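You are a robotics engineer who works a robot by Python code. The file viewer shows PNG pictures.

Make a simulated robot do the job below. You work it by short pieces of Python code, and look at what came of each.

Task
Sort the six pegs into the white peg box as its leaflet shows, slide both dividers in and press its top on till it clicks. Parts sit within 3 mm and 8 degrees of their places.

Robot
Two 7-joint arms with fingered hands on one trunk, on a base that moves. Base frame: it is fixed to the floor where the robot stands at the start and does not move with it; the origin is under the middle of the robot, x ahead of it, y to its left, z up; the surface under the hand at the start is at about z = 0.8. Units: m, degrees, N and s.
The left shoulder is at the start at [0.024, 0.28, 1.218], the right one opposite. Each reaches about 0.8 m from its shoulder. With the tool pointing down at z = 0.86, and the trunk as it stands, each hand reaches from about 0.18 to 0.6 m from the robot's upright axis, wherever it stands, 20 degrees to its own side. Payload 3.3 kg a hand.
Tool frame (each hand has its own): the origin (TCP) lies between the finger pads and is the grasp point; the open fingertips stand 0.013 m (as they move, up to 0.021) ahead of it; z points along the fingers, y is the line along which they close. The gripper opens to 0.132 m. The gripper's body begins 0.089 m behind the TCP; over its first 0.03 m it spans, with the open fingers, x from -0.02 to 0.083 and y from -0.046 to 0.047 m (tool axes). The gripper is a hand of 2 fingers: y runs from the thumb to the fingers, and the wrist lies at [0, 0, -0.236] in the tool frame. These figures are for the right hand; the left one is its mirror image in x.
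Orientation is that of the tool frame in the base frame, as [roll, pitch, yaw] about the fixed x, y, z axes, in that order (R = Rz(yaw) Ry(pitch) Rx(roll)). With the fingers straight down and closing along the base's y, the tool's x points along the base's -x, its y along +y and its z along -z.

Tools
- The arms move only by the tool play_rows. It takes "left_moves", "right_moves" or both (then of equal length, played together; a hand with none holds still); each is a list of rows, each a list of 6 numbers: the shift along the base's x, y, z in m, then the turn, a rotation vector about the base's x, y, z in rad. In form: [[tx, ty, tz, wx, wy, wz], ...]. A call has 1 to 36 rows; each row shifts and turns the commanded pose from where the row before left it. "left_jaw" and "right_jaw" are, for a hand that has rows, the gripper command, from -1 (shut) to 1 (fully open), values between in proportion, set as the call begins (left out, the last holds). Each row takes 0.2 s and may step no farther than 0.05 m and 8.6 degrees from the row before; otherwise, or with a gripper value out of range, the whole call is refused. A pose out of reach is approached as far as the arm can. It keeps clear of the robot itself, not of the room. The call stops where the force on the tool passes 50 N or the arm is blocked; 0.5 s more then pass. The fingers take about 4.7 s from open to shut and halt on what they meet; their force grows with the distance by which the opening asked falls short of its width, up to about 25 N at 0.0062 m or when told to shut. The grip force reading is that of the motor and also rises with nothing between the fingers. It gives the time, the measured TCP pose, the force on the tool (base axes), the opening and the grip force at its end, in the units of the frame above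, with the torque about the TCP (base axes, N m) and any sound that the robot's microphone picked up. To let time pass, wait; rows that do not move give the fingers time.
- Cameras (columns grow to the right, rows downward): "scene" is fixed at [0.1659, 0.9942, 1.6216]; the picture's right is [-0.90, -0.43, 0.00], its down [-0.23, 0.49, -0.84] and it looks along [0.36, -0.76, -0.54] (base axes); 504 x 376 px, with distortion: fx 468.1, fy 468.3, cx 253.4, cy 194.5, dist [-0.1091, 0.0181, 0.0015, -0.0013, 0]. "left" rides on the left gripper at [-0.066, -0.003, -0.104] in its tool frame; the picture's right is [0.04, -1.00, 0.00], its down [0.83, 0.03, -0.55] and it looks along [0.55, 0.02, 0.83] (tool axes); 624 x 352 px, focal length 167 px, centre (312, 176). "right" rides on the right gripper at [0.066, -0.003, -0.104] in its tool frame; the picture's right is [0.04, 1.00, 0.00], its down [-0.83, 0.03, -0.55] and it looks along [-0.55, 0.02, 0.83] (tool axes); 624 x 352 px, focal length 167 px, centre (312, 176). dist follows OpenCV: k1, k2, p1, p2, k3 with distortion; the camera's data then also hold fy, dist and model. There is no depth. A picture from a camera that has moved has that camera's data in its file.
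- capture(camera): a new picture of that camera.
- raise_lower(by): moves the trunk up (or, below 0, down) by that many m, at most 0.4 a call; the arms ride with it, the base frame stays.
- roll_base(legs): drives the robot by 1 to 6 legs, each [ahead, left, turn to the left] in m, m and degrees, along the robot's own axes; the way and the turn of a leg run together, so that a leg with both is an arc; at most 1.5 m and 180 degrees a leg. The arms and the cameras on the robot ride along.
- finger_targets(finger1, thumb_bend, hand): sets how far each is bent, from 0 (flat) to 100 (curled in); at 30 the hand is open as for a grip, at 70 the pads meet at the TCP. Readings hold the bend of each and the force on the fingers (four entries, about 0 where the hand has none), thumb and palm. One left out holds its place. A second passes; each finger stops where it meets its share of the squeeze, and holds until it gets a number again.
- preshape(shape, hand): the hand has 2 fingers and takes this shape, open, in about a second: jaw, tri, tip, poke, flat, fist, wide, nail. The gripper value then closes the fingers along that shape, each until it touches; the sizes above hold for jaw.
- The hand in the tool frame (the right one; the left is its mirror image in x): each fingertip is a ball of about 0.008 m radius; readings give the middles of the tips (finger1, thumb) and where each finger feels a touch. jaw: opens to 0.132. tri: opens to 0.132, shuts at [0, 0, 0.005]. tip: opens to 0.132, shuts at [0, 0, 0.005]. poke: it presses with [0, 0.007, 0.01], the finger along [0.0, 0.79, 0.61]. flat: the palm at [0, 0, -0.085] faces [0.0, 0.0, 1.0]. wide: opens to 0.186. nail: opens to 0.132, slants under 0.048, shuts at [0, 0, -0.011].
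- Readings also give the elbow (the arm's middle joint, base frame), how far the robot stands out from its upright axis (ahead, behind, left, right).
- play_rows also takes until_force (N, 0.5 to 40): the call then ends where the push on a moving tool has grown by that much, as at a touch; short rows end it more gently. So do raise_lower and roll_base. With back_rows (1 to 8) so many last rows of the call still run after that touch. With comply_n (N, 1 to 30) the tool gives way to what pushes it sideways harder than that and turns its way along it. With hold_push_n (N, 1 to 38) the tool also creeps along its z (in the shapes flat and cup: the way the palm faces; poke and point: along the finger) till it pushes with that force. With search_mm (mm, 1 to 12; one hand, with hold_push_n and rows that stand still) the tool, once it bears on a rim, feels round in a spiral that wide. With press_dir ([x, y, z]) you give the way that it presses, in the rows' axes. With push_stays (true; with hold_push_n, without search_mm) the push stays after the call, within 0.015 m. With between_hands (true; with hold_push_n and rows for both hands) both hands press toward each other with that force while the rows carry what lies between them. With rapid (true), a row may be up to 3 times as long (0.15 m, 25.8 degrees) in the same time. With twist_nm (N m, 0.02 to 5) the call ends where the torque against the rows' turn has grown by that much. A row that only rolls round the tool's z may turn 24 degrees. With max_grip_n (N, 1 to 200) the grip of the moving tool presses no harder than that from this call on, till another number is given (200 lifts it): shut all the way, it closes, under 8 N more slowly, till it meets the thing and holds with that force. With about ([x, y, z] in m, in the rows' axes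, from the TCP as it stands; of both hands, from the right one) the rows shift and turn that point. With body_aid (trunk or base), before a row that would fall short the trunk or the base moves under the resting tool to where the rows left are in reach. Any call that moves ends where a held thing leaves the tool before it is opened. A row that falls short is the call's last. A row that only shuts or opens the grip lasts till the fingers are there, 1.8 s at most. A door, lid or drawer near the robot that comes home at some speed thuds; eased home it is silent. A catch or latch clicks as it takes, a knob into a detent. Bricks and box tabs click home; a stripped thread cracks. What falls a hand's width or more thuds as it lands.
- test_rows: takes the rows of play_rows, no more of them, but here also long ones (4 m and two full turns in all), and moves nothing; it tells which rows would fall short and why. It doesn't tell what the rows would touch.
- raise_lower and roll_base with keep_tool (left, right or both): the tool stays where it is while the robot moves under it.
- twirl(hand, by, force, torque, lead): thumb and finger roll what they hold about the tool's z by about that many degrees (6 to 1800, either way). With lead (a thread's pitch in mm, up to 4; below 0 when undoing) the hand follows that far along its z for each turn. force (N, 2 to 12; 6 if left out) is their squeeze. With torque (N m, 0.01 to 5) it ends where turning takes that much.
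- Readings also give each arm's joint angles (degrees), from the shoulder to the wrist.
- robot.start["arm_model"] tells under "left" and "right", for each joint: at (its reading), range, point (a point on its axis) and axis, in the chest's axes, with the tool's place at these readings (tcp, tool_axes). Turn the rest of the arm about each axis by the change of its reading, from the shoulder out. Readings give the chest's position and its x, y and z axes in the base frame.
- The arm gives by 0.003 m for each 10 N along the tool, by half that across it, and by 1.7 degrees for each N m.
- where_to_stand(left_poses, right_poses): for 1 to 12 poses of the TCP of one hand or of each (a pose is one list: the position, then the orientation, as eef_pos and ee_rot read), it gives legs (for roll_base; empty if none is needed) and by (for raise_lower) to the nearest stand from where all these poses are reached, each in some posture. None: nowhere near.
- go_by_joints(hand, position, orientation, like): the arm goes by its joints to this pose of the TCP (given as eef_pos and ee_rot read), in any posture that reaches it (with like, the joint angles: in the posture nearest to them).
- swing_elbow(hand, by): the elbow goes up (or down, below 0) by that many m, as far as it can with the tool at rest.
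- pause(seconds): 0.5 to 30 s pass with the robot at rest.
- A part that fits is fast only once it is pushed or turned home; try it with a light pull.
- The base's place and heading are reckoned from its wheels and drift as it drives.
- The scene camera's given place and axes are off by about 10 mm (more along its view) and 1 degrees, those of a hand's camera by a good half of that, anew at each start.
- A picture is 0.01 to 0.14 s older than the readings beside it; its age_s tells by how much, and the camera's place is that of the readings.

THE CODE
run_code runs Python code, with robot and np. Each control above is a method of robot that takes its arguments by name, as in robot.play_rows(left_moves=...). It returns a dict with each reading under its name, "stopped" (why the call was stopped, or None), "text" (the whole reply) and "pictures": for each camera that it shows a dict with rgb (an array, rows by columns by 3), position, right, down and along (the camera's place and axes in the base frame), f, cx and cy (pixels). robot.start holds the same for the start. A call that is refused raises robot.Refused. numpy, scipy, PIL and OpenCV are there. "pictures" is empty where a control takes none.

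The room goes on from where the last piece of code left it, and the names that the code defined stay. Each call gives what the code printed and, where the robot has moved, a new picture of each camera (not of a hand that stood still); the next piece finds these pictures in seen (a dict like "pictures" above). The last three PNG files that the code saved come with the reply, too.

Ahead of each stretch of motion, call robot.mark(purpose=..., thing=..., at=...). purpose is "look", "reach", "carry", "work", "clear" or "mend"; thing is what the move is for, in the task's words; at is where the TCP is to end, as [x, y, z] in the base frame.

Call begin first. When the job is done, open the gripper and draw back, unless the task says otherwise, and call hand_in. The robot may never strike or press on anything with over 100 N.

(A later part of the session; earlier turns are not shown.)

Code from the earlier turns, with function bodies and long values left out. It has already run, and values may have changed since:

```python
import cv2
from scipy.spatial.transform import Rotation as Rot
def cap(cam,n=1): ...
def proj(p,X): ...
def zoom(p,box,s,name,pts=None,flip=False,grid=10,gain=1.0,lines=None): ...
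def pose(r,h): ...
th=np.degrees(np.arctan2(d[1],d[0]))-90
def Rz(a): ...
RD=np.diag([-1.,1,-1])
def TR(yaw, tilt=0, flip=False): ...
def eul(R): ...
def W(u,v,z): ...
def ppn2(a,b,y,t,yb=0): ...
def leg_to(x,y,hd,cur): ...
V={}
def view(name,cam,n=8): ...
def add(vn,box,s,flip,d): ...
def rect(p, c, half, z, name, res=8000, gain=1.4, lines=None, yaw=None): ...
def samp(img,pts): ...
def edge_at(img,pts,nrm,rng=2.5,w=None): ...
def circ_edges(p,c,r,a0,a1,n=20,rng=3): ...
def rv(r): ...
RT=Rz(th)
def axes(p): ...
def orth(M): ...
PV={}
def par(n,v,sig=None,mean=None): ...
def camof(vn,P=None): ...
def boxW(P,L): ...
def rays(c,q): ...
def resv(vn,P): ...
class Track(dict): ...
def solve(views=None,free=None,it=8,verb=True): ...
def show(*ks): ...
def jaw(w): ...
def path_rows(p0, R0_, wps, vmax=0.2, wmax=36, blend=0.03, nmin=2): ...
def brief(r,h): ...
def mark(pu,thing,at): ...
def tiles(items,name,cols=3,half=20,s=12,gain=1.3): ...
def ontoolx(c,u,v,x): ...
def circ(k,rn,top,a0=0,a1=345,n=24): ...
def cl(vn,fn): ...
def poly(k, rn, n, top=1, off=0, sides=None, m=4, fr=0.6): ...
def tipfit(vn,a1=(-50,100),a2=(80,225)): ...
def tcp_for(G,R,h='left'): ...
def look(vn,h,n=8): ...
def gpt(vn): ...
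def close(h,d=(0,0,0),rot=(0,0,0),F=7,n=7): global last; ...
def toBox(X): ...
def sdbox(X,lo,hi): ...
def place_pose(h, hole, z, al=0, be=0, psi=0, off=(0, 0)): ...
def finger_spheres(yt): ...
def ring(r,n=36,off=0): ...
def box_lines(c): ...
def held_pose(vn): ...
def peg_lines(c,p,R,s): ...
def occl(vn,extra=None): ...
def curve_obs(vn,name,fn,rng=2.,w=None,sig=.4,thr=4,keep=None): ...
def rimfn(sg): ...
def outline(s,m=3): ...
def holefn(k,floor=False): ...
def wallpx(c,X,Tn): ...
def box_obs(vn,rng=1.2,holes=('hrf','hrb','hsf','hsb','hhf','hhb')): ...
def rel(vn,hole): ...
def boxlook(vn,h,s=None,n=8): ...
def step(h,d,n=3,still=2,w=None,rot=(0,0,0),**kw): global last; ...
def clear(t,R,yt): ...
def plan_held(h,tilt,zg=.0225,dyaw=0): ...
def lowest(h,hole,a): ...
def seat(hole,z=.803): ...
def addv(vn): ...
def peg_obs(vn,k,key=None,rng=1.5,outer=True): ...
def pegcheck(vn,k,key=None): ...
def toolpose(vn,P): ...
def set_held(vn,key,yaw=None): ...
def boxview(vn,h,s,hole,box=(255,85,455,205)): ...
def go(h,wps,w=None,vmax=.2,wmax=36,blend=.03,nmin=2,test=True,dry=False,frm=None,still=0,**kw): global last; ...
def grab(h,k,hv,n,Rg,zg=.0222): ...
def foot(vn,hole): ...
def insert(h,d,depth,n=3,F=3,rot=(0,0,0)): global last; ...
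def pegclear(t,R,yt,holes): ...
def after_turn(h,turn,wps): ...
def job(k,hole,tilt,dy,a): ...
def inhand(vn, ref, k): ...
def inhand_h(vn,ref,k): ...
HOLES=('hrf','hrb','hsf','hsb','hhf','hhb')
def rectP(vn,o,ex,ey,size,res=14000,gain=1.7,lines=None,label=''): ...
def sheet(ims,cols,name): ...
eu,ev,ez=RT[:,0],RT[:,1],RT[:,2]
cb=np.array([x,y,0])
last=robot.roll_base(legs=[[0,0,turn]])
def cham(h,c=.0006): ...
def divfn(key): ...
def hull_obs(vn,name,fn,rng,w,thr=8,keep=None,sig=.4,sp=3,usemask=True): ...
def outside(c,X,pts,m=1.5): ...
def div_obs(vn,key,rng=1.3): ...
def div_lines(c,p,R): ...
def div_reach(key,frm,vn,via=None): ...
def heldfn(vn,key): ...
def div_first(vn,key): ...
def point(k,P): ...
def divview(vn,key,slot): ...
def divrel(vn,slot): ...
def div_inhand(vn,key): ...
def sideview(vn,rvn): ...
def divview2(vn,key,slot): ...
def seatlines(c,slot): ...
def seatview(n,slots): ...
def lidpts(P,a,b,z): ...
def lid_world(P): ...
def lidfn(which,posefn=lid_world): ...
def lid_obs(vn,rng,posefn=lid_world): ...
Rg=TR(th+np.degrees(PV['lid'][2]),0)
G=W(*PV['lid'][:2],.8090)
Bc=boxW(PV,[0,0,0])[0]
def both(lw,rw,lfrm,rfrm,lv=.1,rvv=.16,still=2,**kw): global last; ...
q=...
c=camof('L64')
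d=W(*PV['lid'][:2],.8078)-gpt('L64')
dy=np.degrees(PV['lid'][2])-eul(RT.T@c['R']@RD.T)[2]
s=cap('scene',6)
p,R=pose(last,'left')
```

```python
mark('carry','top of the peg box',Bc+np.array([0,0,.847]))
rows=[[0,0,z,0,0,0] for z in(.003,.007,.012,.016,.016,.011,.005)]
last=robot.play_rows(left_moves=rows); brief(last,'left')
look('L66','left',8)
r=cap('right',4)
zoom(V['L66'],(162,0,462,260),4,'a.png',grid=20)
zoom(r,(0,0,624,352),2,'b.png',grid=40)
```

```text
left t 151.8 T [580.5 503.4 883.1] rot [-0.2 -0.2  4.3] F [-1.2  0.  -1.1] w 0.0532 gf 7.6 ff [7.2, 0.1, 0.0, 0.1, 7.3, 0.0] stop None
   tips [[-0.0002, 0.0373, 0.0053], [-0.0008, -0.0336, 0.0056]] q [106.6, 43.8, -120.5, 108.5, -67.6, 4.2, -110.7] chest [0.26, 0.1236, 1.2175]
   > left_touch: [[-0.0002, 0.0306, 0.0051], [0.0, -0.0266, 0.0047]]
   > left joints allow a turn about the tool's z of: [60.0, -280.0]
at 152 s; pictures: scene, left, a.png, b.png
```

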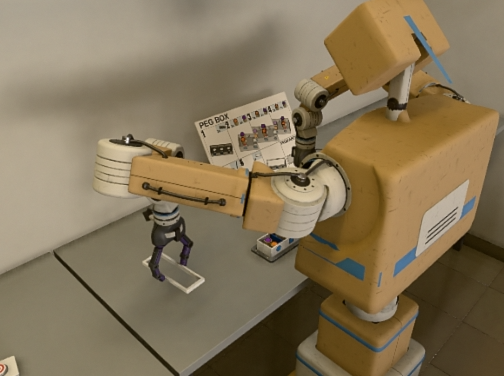

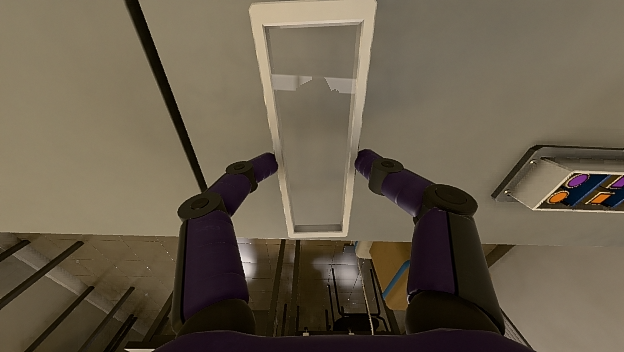

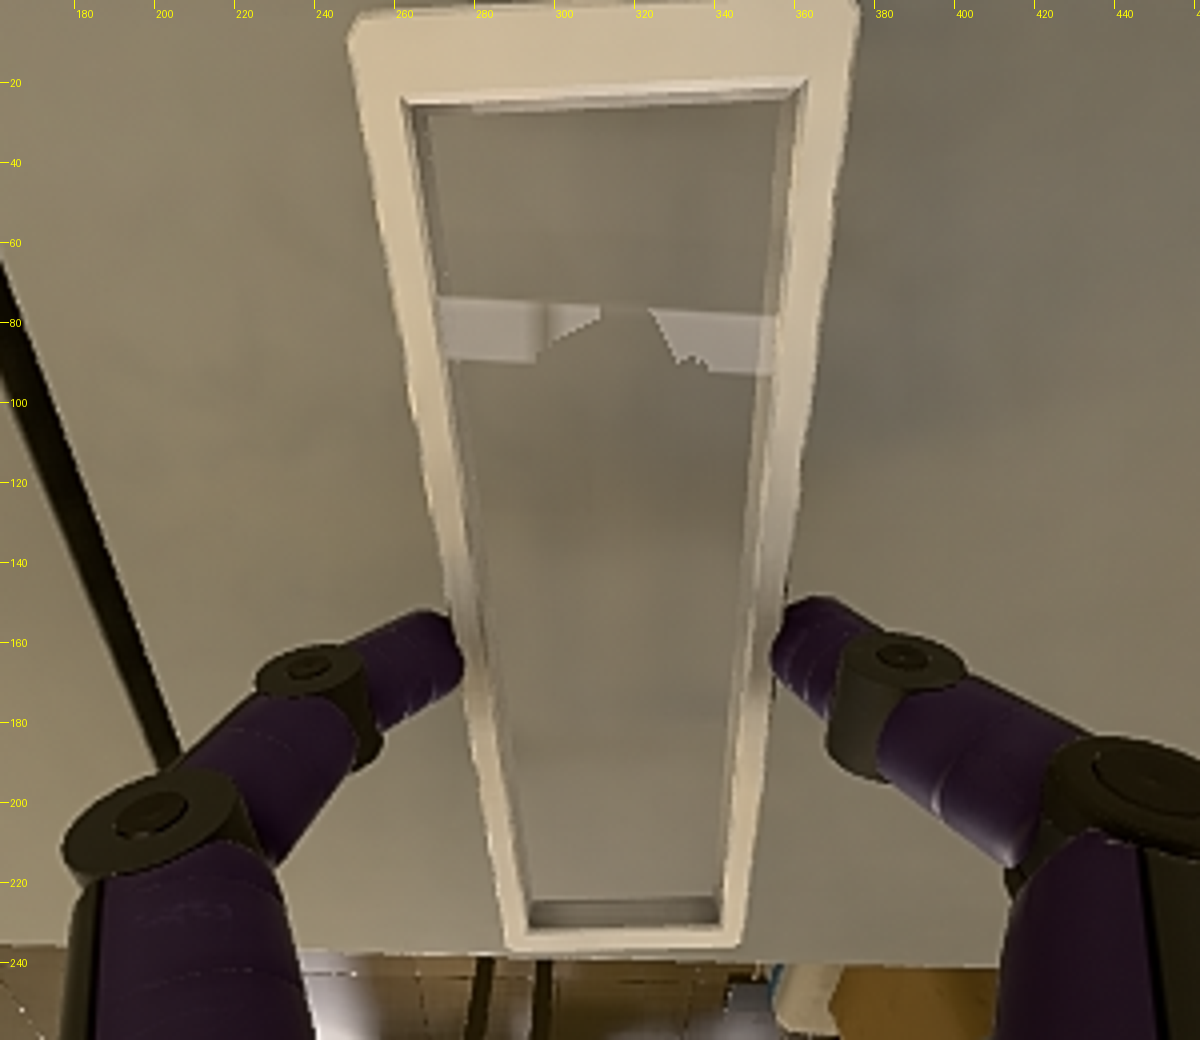

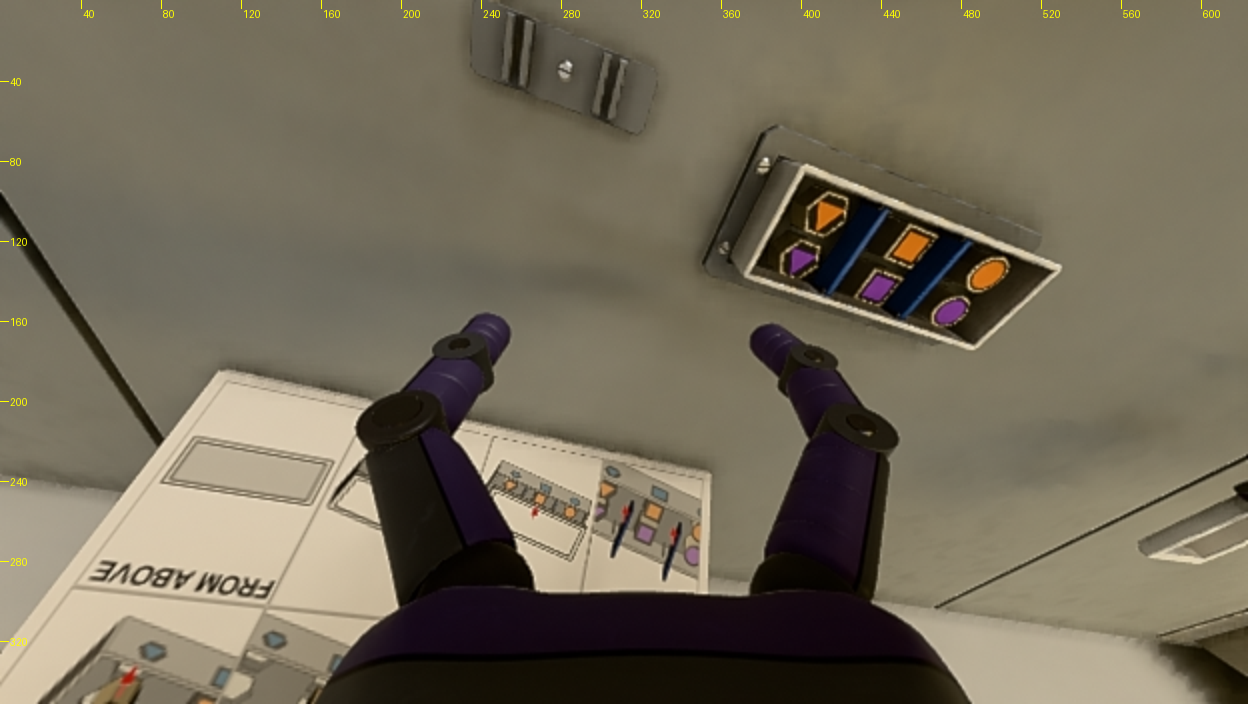

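```python
# held lid parameters: centre of top in tool frame, small rotation
t,R=toolpose('L65',PV); pl,Rl=lid_world(PV)
o=R.T@(pl-t); Rh0=R.T@Rl
print(o*1000, Rh0.round(3))
RH0=np.diag([-1.,1,-1])
par('hl',np.array([o[0],.002,o[2],0,0,0]),[.003,.003,.001,.02,.03,.03])
def heldfn(vn,key='hl'):
    def fn(P):
        t,R=toolpose(vn,P); h=P[key]; return t+R@h[:3],R@rv(h[3:])@RH0
    return fn
for vn in ['L66']:
    occl(vn)
    for rng in(3,2,1.2,1):
        q=lid_obs(vn,rng,heldfn(vn)); solve([vn],['hl'],it=3)
    show('hl')
def lidlines(c,p,R):
    out=[]
    for a,b,z in((PV['lidd'][0],PV['lidd'][1],0),(PV['win'][0],PV['win'][1],0)):
        X=np.array([[a,b,z],[-a,b,z],[-a,-b,z],[a,-b,z],[a,b,z]]); out.append(proj(c,p+X@R.T))
    return out
zoom(V['L66'],(212,0,412,260),5,'a.png',grid=20,pts=q,lines=lidlines(camof('L66'),*heldfn('L66')(PV)))
for turn in(-12,-16,-20):
    print(turn,after_turn('left',turn,[(W(.58,.25,.885),TR(th+40)),(W(.53,.151,.865),TR(th+90)),(W(.53,.151,.845),TR(th+90)),(W(.53,.09,.855),TR(th+90)),(W(.53,.21,.855),TR(th+90))]))
```

```text
[-0.256  -0.6665  3.9291] [[-1.     0.001  0.   ]
 [ 0.001  1.    -0.002]
 [-0.    -0.002 -1.   ]]
{'L66': 1.79}
{'L66': 1.72}
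{'L66': 1.17}
{'L66': 1.1}
hl [-0.   2.3  4.1  3.4  6.7 -2.1] +- [0.1 0.1 0.1 6.9 2.1 0.9]
-12 4 the arm would meet the 0.009
-16 OK
-20 OK
at 152 s; pictures: scene, a.png
```

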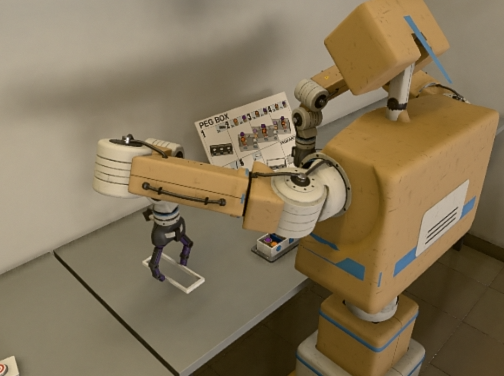

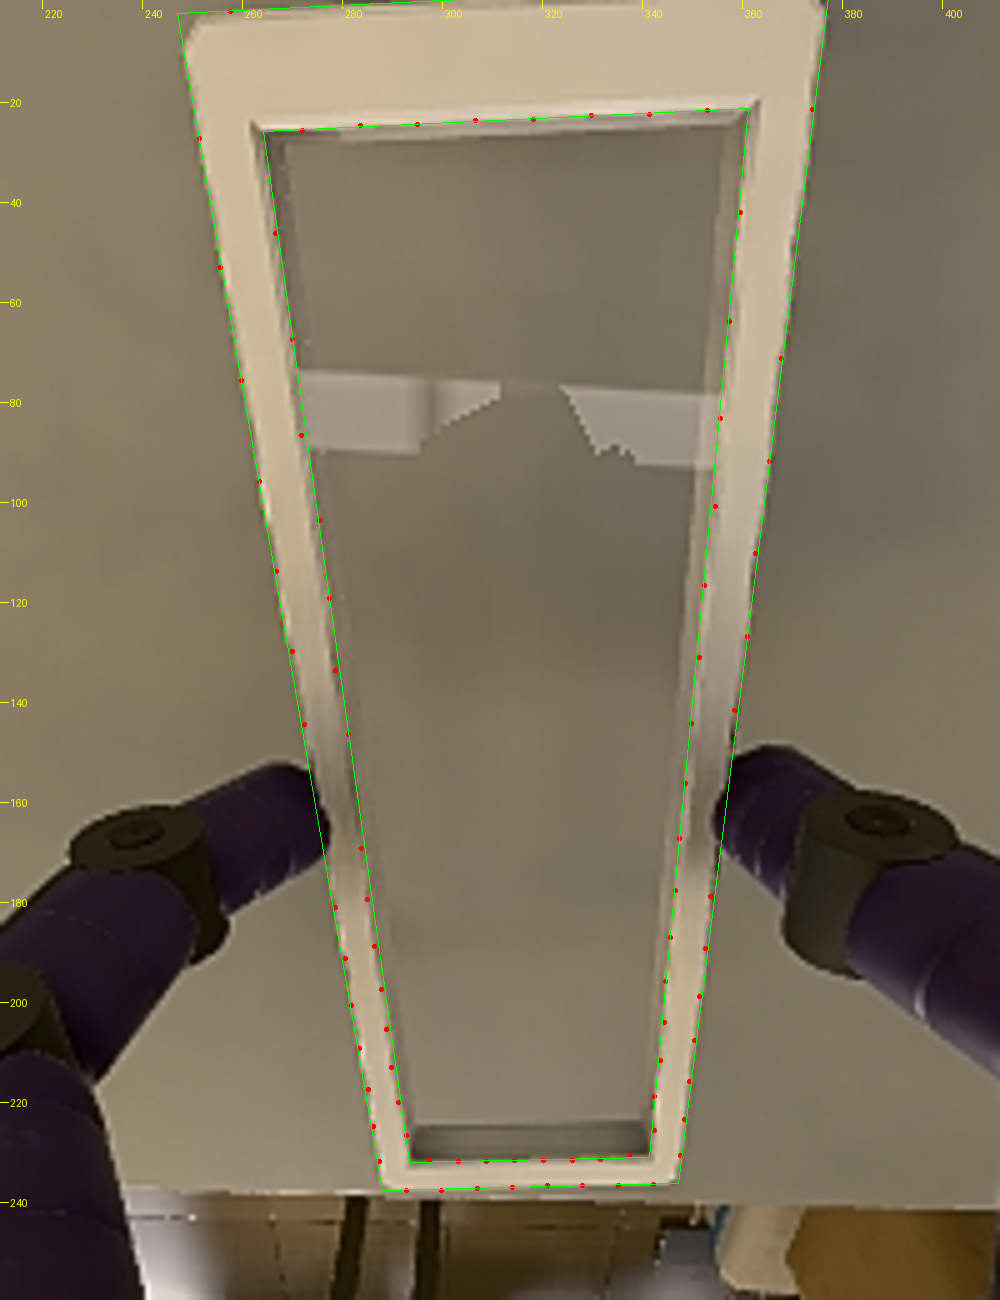

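```python
last=robot.roll_base(legs=[[0,0,-20]]); brief(last,'left'); print(last['robot x, y, heading'])
STAND=5; par('st5',np.zeros(6),[.003,.003,.0003,.001,.001,.008])
look('L67','left',6); look('R67','right',6)
zoom(V['L67'],(0,0,624,352),2,'a.png',grid=40,lines=box_lines(camof('L67')))
zoom(V['R67'],(0,0,624,352),2,'b.png',grid=40,lines=box_lines(camof('R67')))
show('st4','st3')
```

```text
left t 153.2 T [660.5 354.1 884.8] rot [ -0.2   0.  -15.7] F [ 0.8 -0.4 -0.7] w 0.0532 gf 8.1 ff [7.2, 0.1, 0.0, 0.0, 7.1, 0.0] stop None
   tips [[-0.0002, 0.0373, 0.0053], [-0.0008, -0.0336, 0.0056]] q [106.7, 43.8, -120.5, 108.5, -67.7, 4.3, -110.8] chest [0.2576, 0.1192, 1.2182]
   > left_touch: [[0.0004, 0.0312, 0.0043], [-0.0007, -0.0264, 0.0048]]
[0.253, 0.129, -40.9]
st4 [-0.5 -0.3 -0.2 -0.8  0.6  2.4] +- [0.7 0.8 0.3 0.8 0.7 1.1]
st3 [ 1.4 -0.5  0.3 -0.7 -0.8 -0.4] +- [0.7 0.8 0.2 0.7 0.7 1. ]
at 153 s; pictures: scene, right, left, a.png, b.png
```

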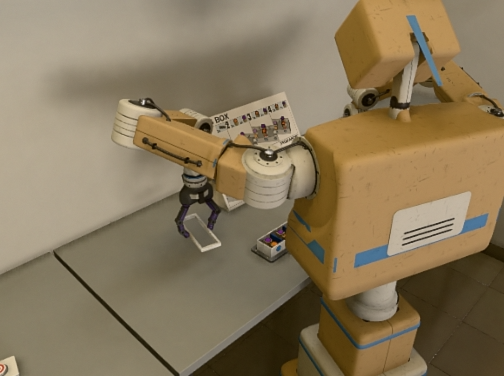

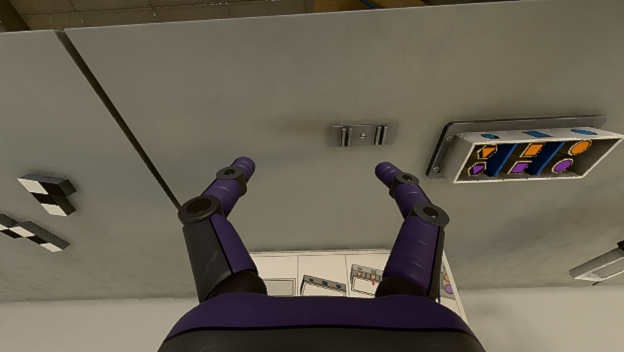

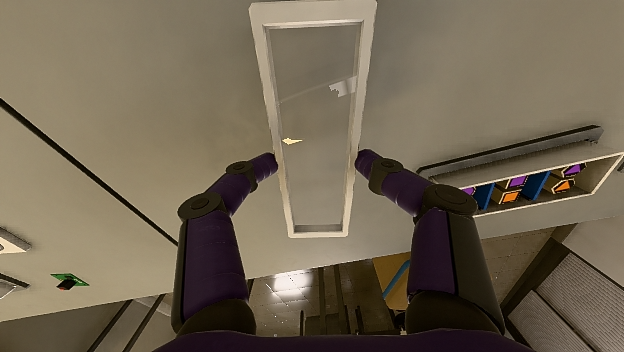

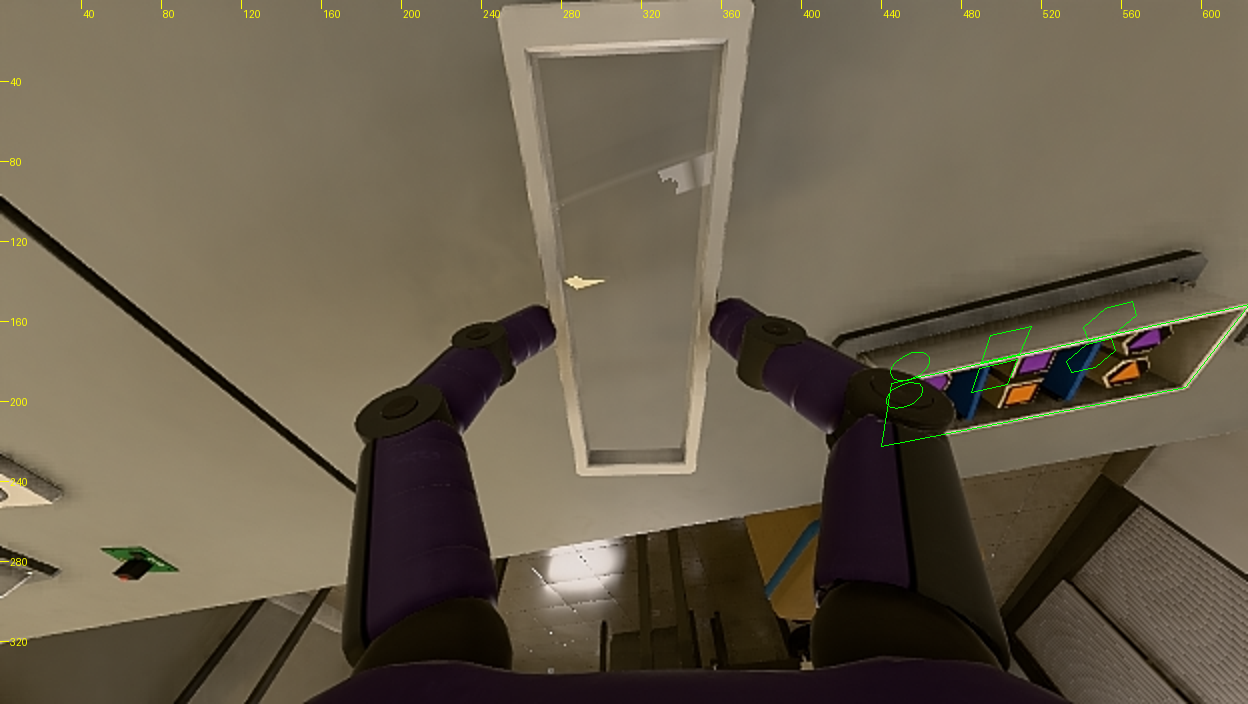

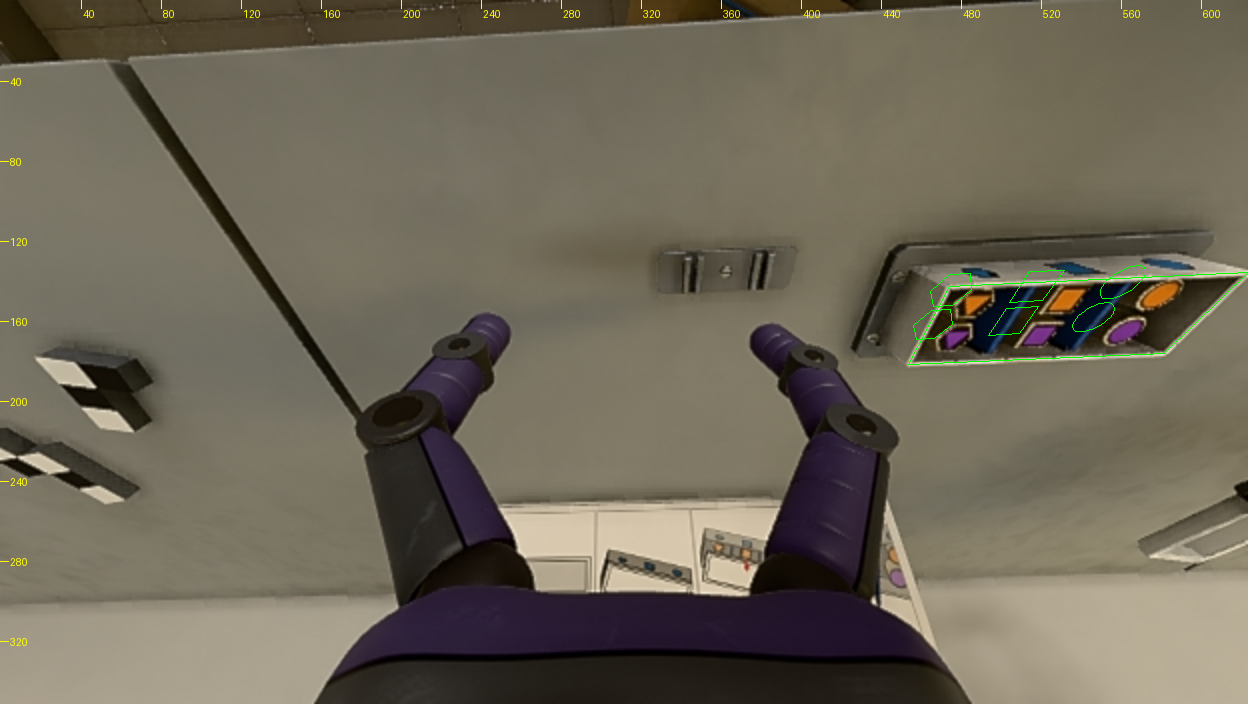

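```python
for vn in('L67','R67'): occl(vn)
for rng in(1.6,1.2,1.):
    for vn in('L67','R67'): box_obs(vn,rng,holes=())
    solve(['L67','R67'],['st5','v_L67','v_R67'],it=3)
show('st5','v_L67','v_R67')
def lid_seat(P,dz=0):
    b=P['box']; return RT@[b[0],b[1],.8425+dz],RT@rv([0,0,b[2]])@Rz(90)
def tool_for_lid(p,R,key='hl'):
    h=PV[key]; Rt=R@(rv(h[3:])@RH0).T; return p-Rt@h[:3],Rt
print(PV['box'])
T1=tool_for_lid(*lid_seat(PV,.038)); print(RT.T@T1[0],eul(RT.T@T1[1]@RD.T))
mark('carry','top of the peg box',tool_for_lid(*lid_seat(PV))[0])
print(go('left',[T1],frm='L67',still=2,dry=True))
```

```text
{'L67': 0.57, 'R67': 1.03}
{'L67': 0.57, 'R67': 0.76}
{'L67': 0.58, 'R67': 0.66}
st5 [-0.4 -0.3 -0.   0.2  0.1  1.5] +- [1.  1.  0.3 0.8 0.8 1.9]
v_L67 [ 0.1 -0.1  0.1  0.3  0.3  0.5] +- [0.5 0.5 0.5 1.5 1.4 1.4]
v_R67 [-0.1  0.1 -0.1 -0.2  0.3  0.2] +- [0.5 0.5 0.5 1.2 1.6 1.4]
[ 0.5298  0.1509 -0.0005]
[0.5321 0.1508 0.8846] [ 0.1925 -0.3825 89.8484]
19 every row is in reach
True
at 153 s; pictures: scene
```

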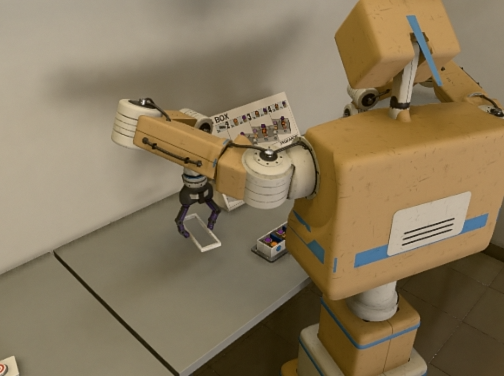

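```python
go('left',[T1],frm='L67',still=2)
look('L68','left',10); look('R68','right',10)
c=camof('L68')
zoom(V['L68'],(212,0,412,260),5,'a.png',grid=20,lines=box_lines(c)[:2]+lidlines(c,*heldfn('L68')(PV)),gain=1.3)
zoom(V['L68'],(212,0,412,260),5,'b.png',grid=20,gain=1.3)
zoom(V['R68'],(410,90,624,240),6,'c.png',grid=20,gain=1.3)
```

```text
left t 157.8 T [532.9 151.  883.2] rot [-0.1 -0.5 89.7] F [-0.7  0.9 -1.1] w 0.0532 gf 7.8 ff [7.2, 0.0, 0.1, 0.0, 7.2, 0.0] stop None
   tips [[-0.0002, 0.0373, 0.0053], [-0.0008, -0.0336, 0.0056]] q [101.6, 3.0, -109.9, 103.0, -69.4, 5.8, 31.2] chest [0.2578, 0.1195, 1.2176]
   > left_mean force: [-0.05, -0.11, -0.54]
   > left_touch: [[0.0, 0.031, 0.0055], [-0.0009, -0.0269, 0.0056]]
   > right_mean force: [-0.22, 0.17, -0.14]
   > left joints allow a turn about the tool's z of: [210.0, -140.0]
at 158 s; pictures: scene, left, a.png, b.png, c.png
```

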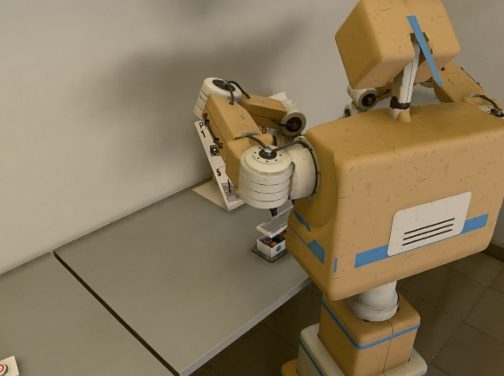

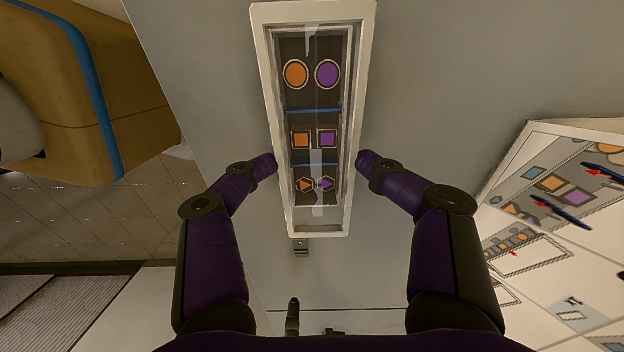

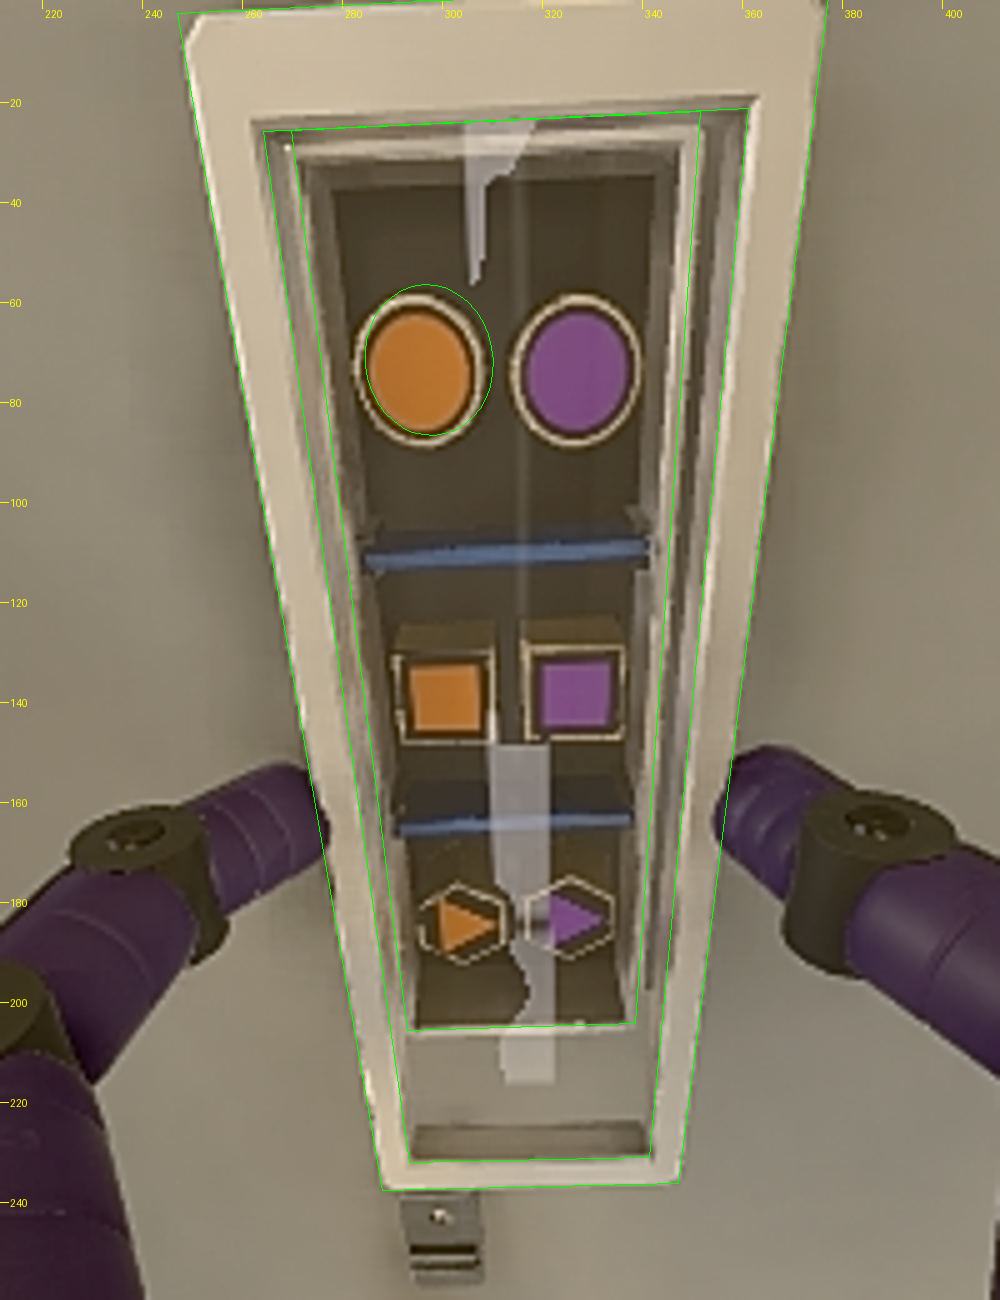

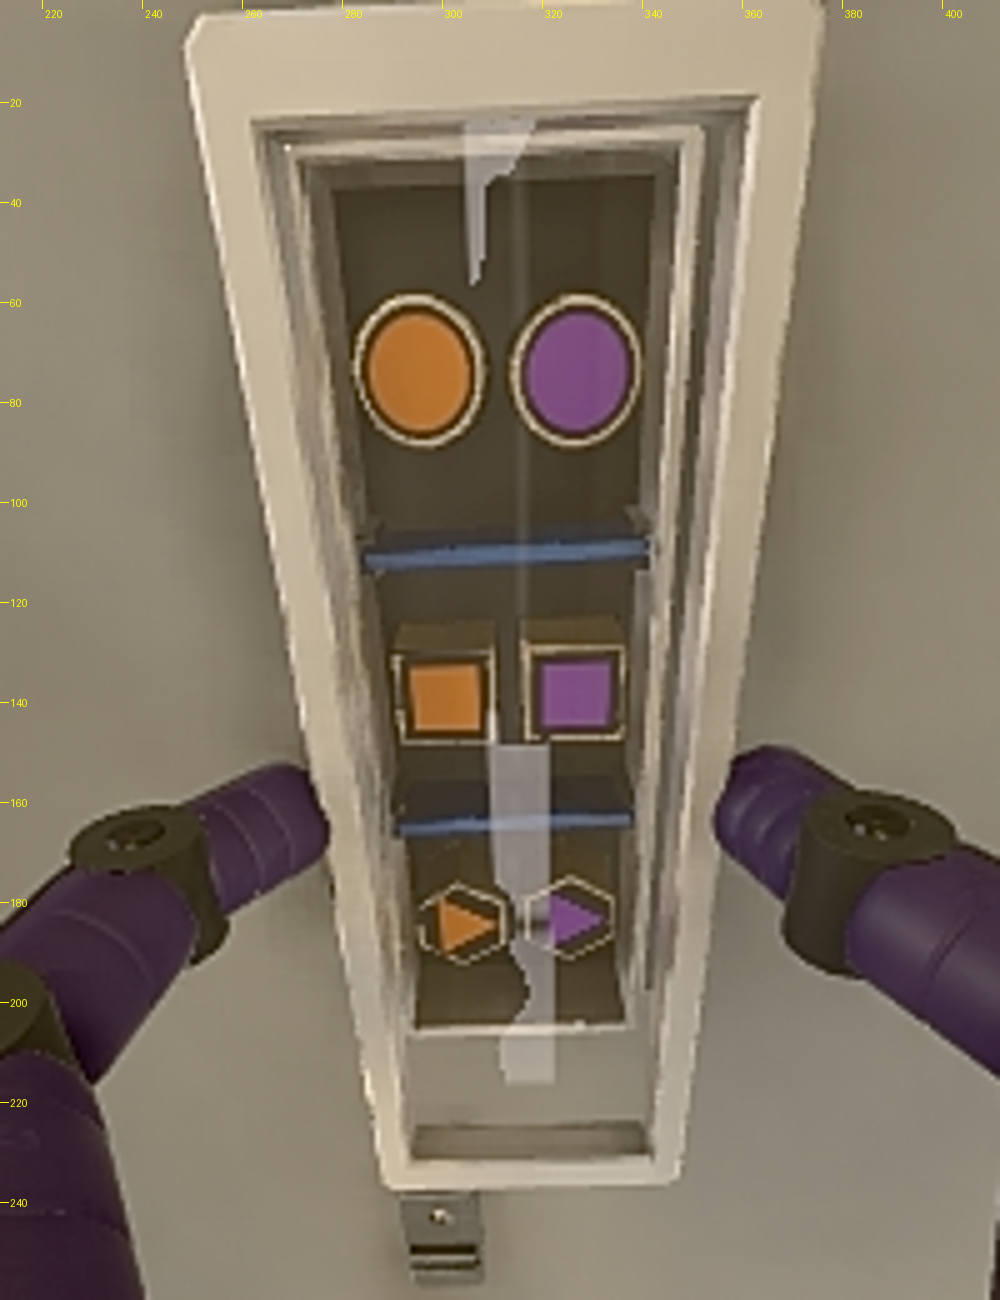

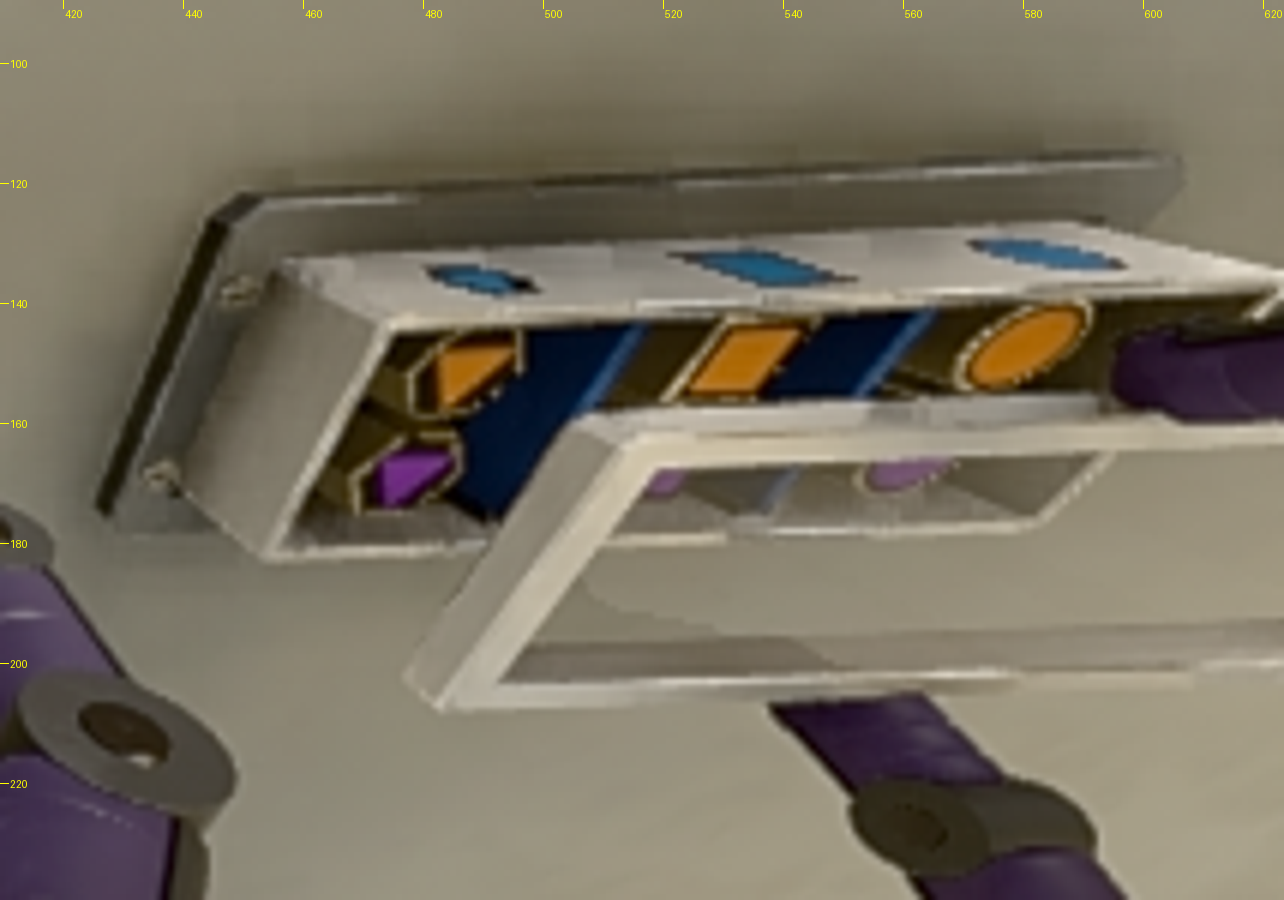

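```python
print(HOLES, PV['rim'],PV['wall'])
def window_mask(vn,key='hl',shrink=1):
    c=camof(vn); p,R=heldfn(vn,key)(PV); m=np.ones(c['rgb'].shape[:2],np.uint8); acc=None
    for a,b,z in((.0747,.0229,0),(.0765,.0225,-.0105)):
        X=np.array([[a,b,z],[-a,b,z],[-a,-b,z],[a,-b,z]]); mm=np.zeros_like(m); cv2.fillPoly(mm,[np.round(proj(c,p+X@R.T)).astype(np.int32)],1)
        acc=mm if acc is None else acc&mm
    if shrink: acc=cv2.erode(acc,np.ones((3,3),np.uint8),iterations=shrink)
    return 1-acc
vn='L68'
for rng in(1.4,1.,.9):
    occl(vn); ql=lid_obs(vn,rng,heldfn(vn))
    V[vn]['mask']=window_mask(vn,shrink=1); qb=box_obs(vn,rng,holes=())
    solve([vn,'L66','L67','R67'],['hl','v_'+vn,'st5','v_L67','v_R67'],it=3)
show('hl','v_L68','st5')
def liderr(vn,key='hl'):
    p,R=heldfn(vn,key)(PV); ps,Rs=lid_seat(PV)
    d=RT.T@(p-ps)*1000; r=np.degrees(RT.T@Rot.from_matrix(R@Rs.T).as_rotvec()); print(vn,'lid - seat',d.round(2),'rot',r.round(2)); return d,r
liderr('L68')
c=camof('L68')
zoom(V['L68'],(232,0,392,250),6,'a.png',grid=20,pts=np.vstack([qb,ql]),gain=1.3)
def lid3(c,p,R):
    out=[]
    for a,b,z in((.083,.0291,0),(.083,.0291,-.007),(.0747,.0229,0)):
        X=np.array([[a,b,z],[-a,b,z],[-a,-b,z],[a,-b,z],[a,b,z]]); out.append(proj(c,p+X@R.T))
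    return out
PV['v_R68']=PV['v_R67'].copy(); c=camof('R68')
zoom(V['R68'],(430,120,624,220),8,'b.png',grid=20,gain=1.3,lines=box_lines(c)[:1]+lid3(c,*heldfn('L68')(PV)))
```

```text
('hrf', 'hrb', 'hsf', 'hsb', 'hhf', 'hhb') [0.0274 0.0815 0.8356] [0.0016]
{'L68': 1.05, 'L66': 1.11, 'L67': 0.59, 'R67': 0.65}
{'L68': 0.81, 'L66': 1.11, 'L67': 0.59, 'R67': 0.65}
{'L68': 0.73, 'L66': 1.11, 'L67': 0.59, 'R67': 0.65}
hl [-0.   2.3  4.   5.   5.4 -2.7] +- [0.  0.  0.1 5.1 1.4 0.6]
v_L68 [ 0.4  0.4  0.1  0.3 -0.2 -1.2] +- [0.4 0.4 0.3 1.7 1.8 1.4]
st5 [ 0.5  0.5  0.   0.3 -0.1  0.1] +- [0.9 0.9 0.3 0.8 0.8 1.5]
L68 lid - seat [ 1.28  0.56 37.28] rot [ 0.2  -0.27 -0.14]
at 158 s; pictures: a.png, b.png
```

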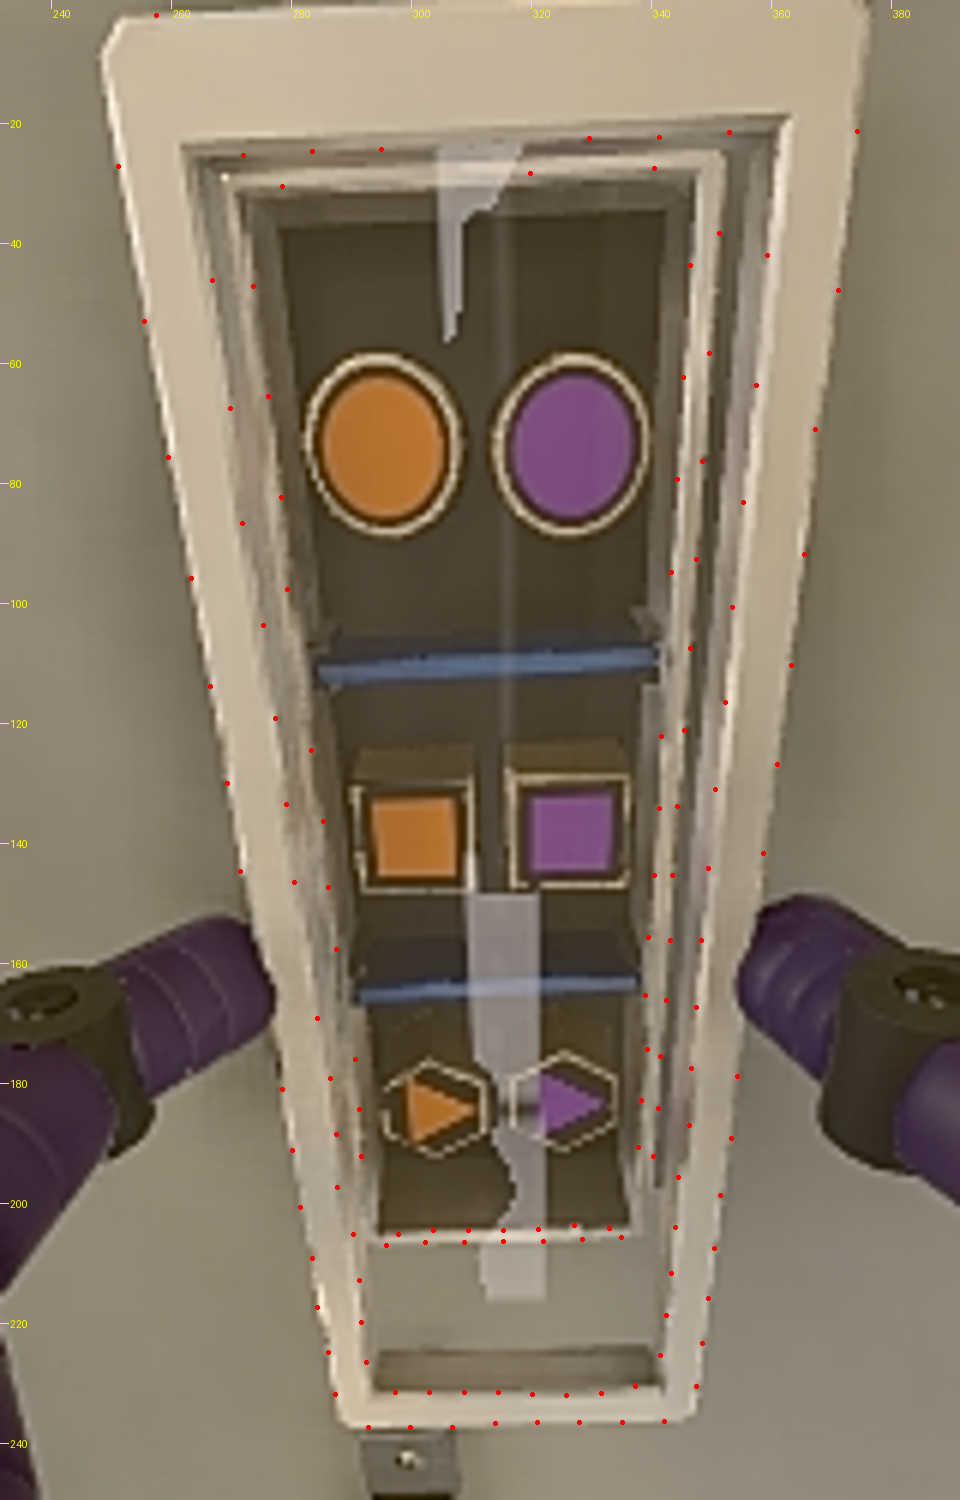

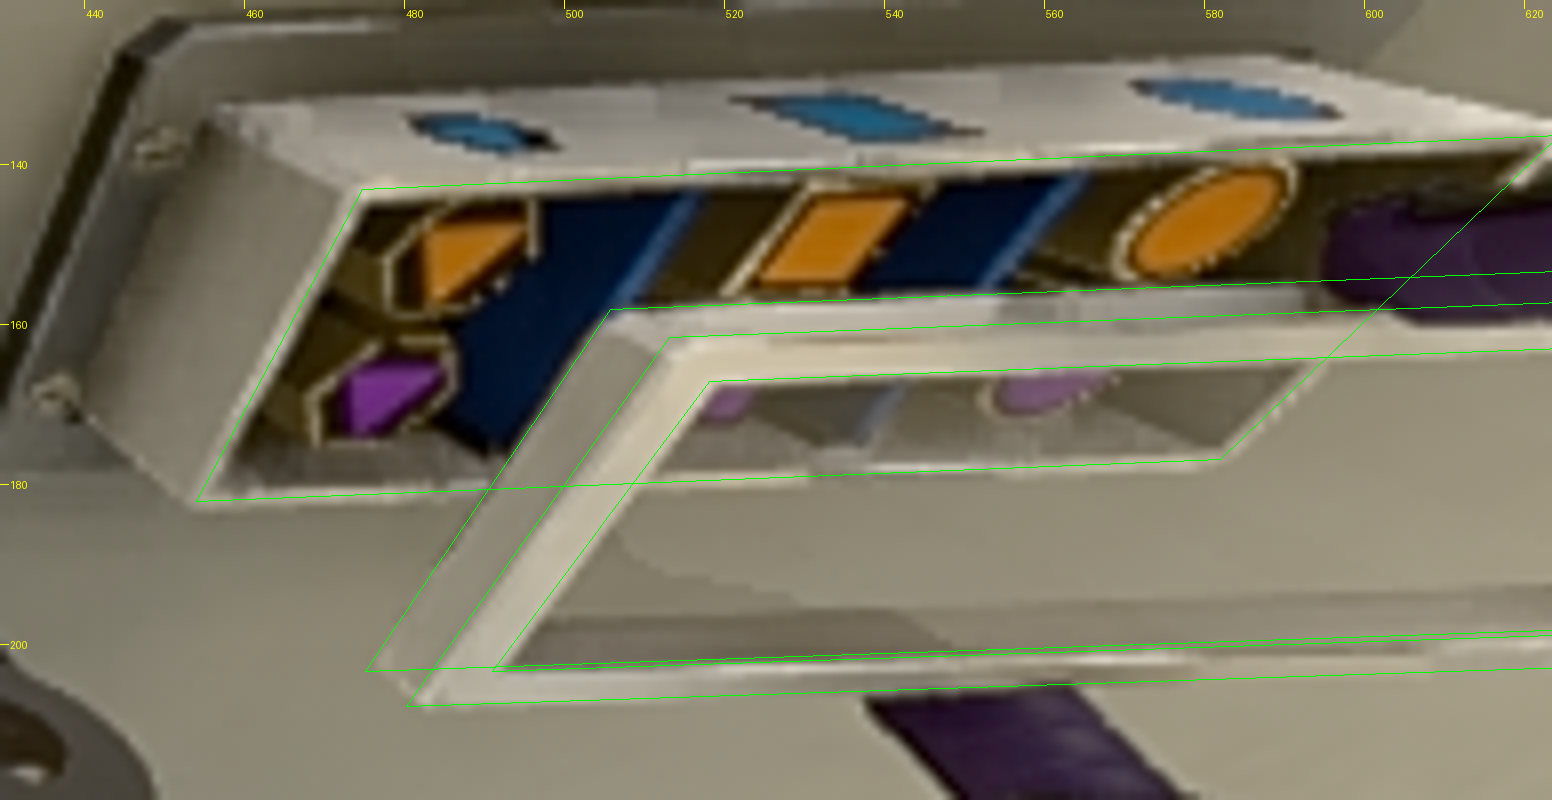

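```python
d,r=liderr('L68')
T2=tool_for_lid(*lid_seat(PV,.0062))
go('left',[T2],frm='L68',vmax=.05,still=2)
look('L69','left',10); look('R69','right',10)
c=camof('L69')
zoom(V['L69'],(212,0,412,260),5,'a.png',grid=20,gain=1.3)
zoom(V['R69'],(410,100,624,210),7,'b.png',grid=20,gain=1.3)
```

```text
L68 lid - seat [ 1.28  0.56 37.28] rot [ 0.2  -0.27 -0.14]
left t 159.4 T [532.  151.5 853. ] rot [ 0.4 -0.3 89.6] F [-0.3 -0.2  0. ] w 0.0532 gf 7.8 ff [7.1, 0.0, 0.0, 0.0, 7.2, 0.1] stop None
   tips [[-0.0002, 0.0373, 0.0053], [-0.0008, -0.0336, 0.0056]] q [97.3, 2.5, -112.5, 100.7, -67.2, 2.3, 29.3] chest [0.2579, 0.1195, 1.2176]
   > left_mean force: [-0.1, 0.3, -0.23]
   > left_touch: [[0.0005, 0.0307, 0.0048], [0.0006, -0.0272, 0.0047]]
   > right_mean force: [0.1, 0.08, -0.16]
   > left joints allow a turn about the tool's z of: [210.0, -150.0]
at 159 s; pictures: scene, left, a.png, b.png
```

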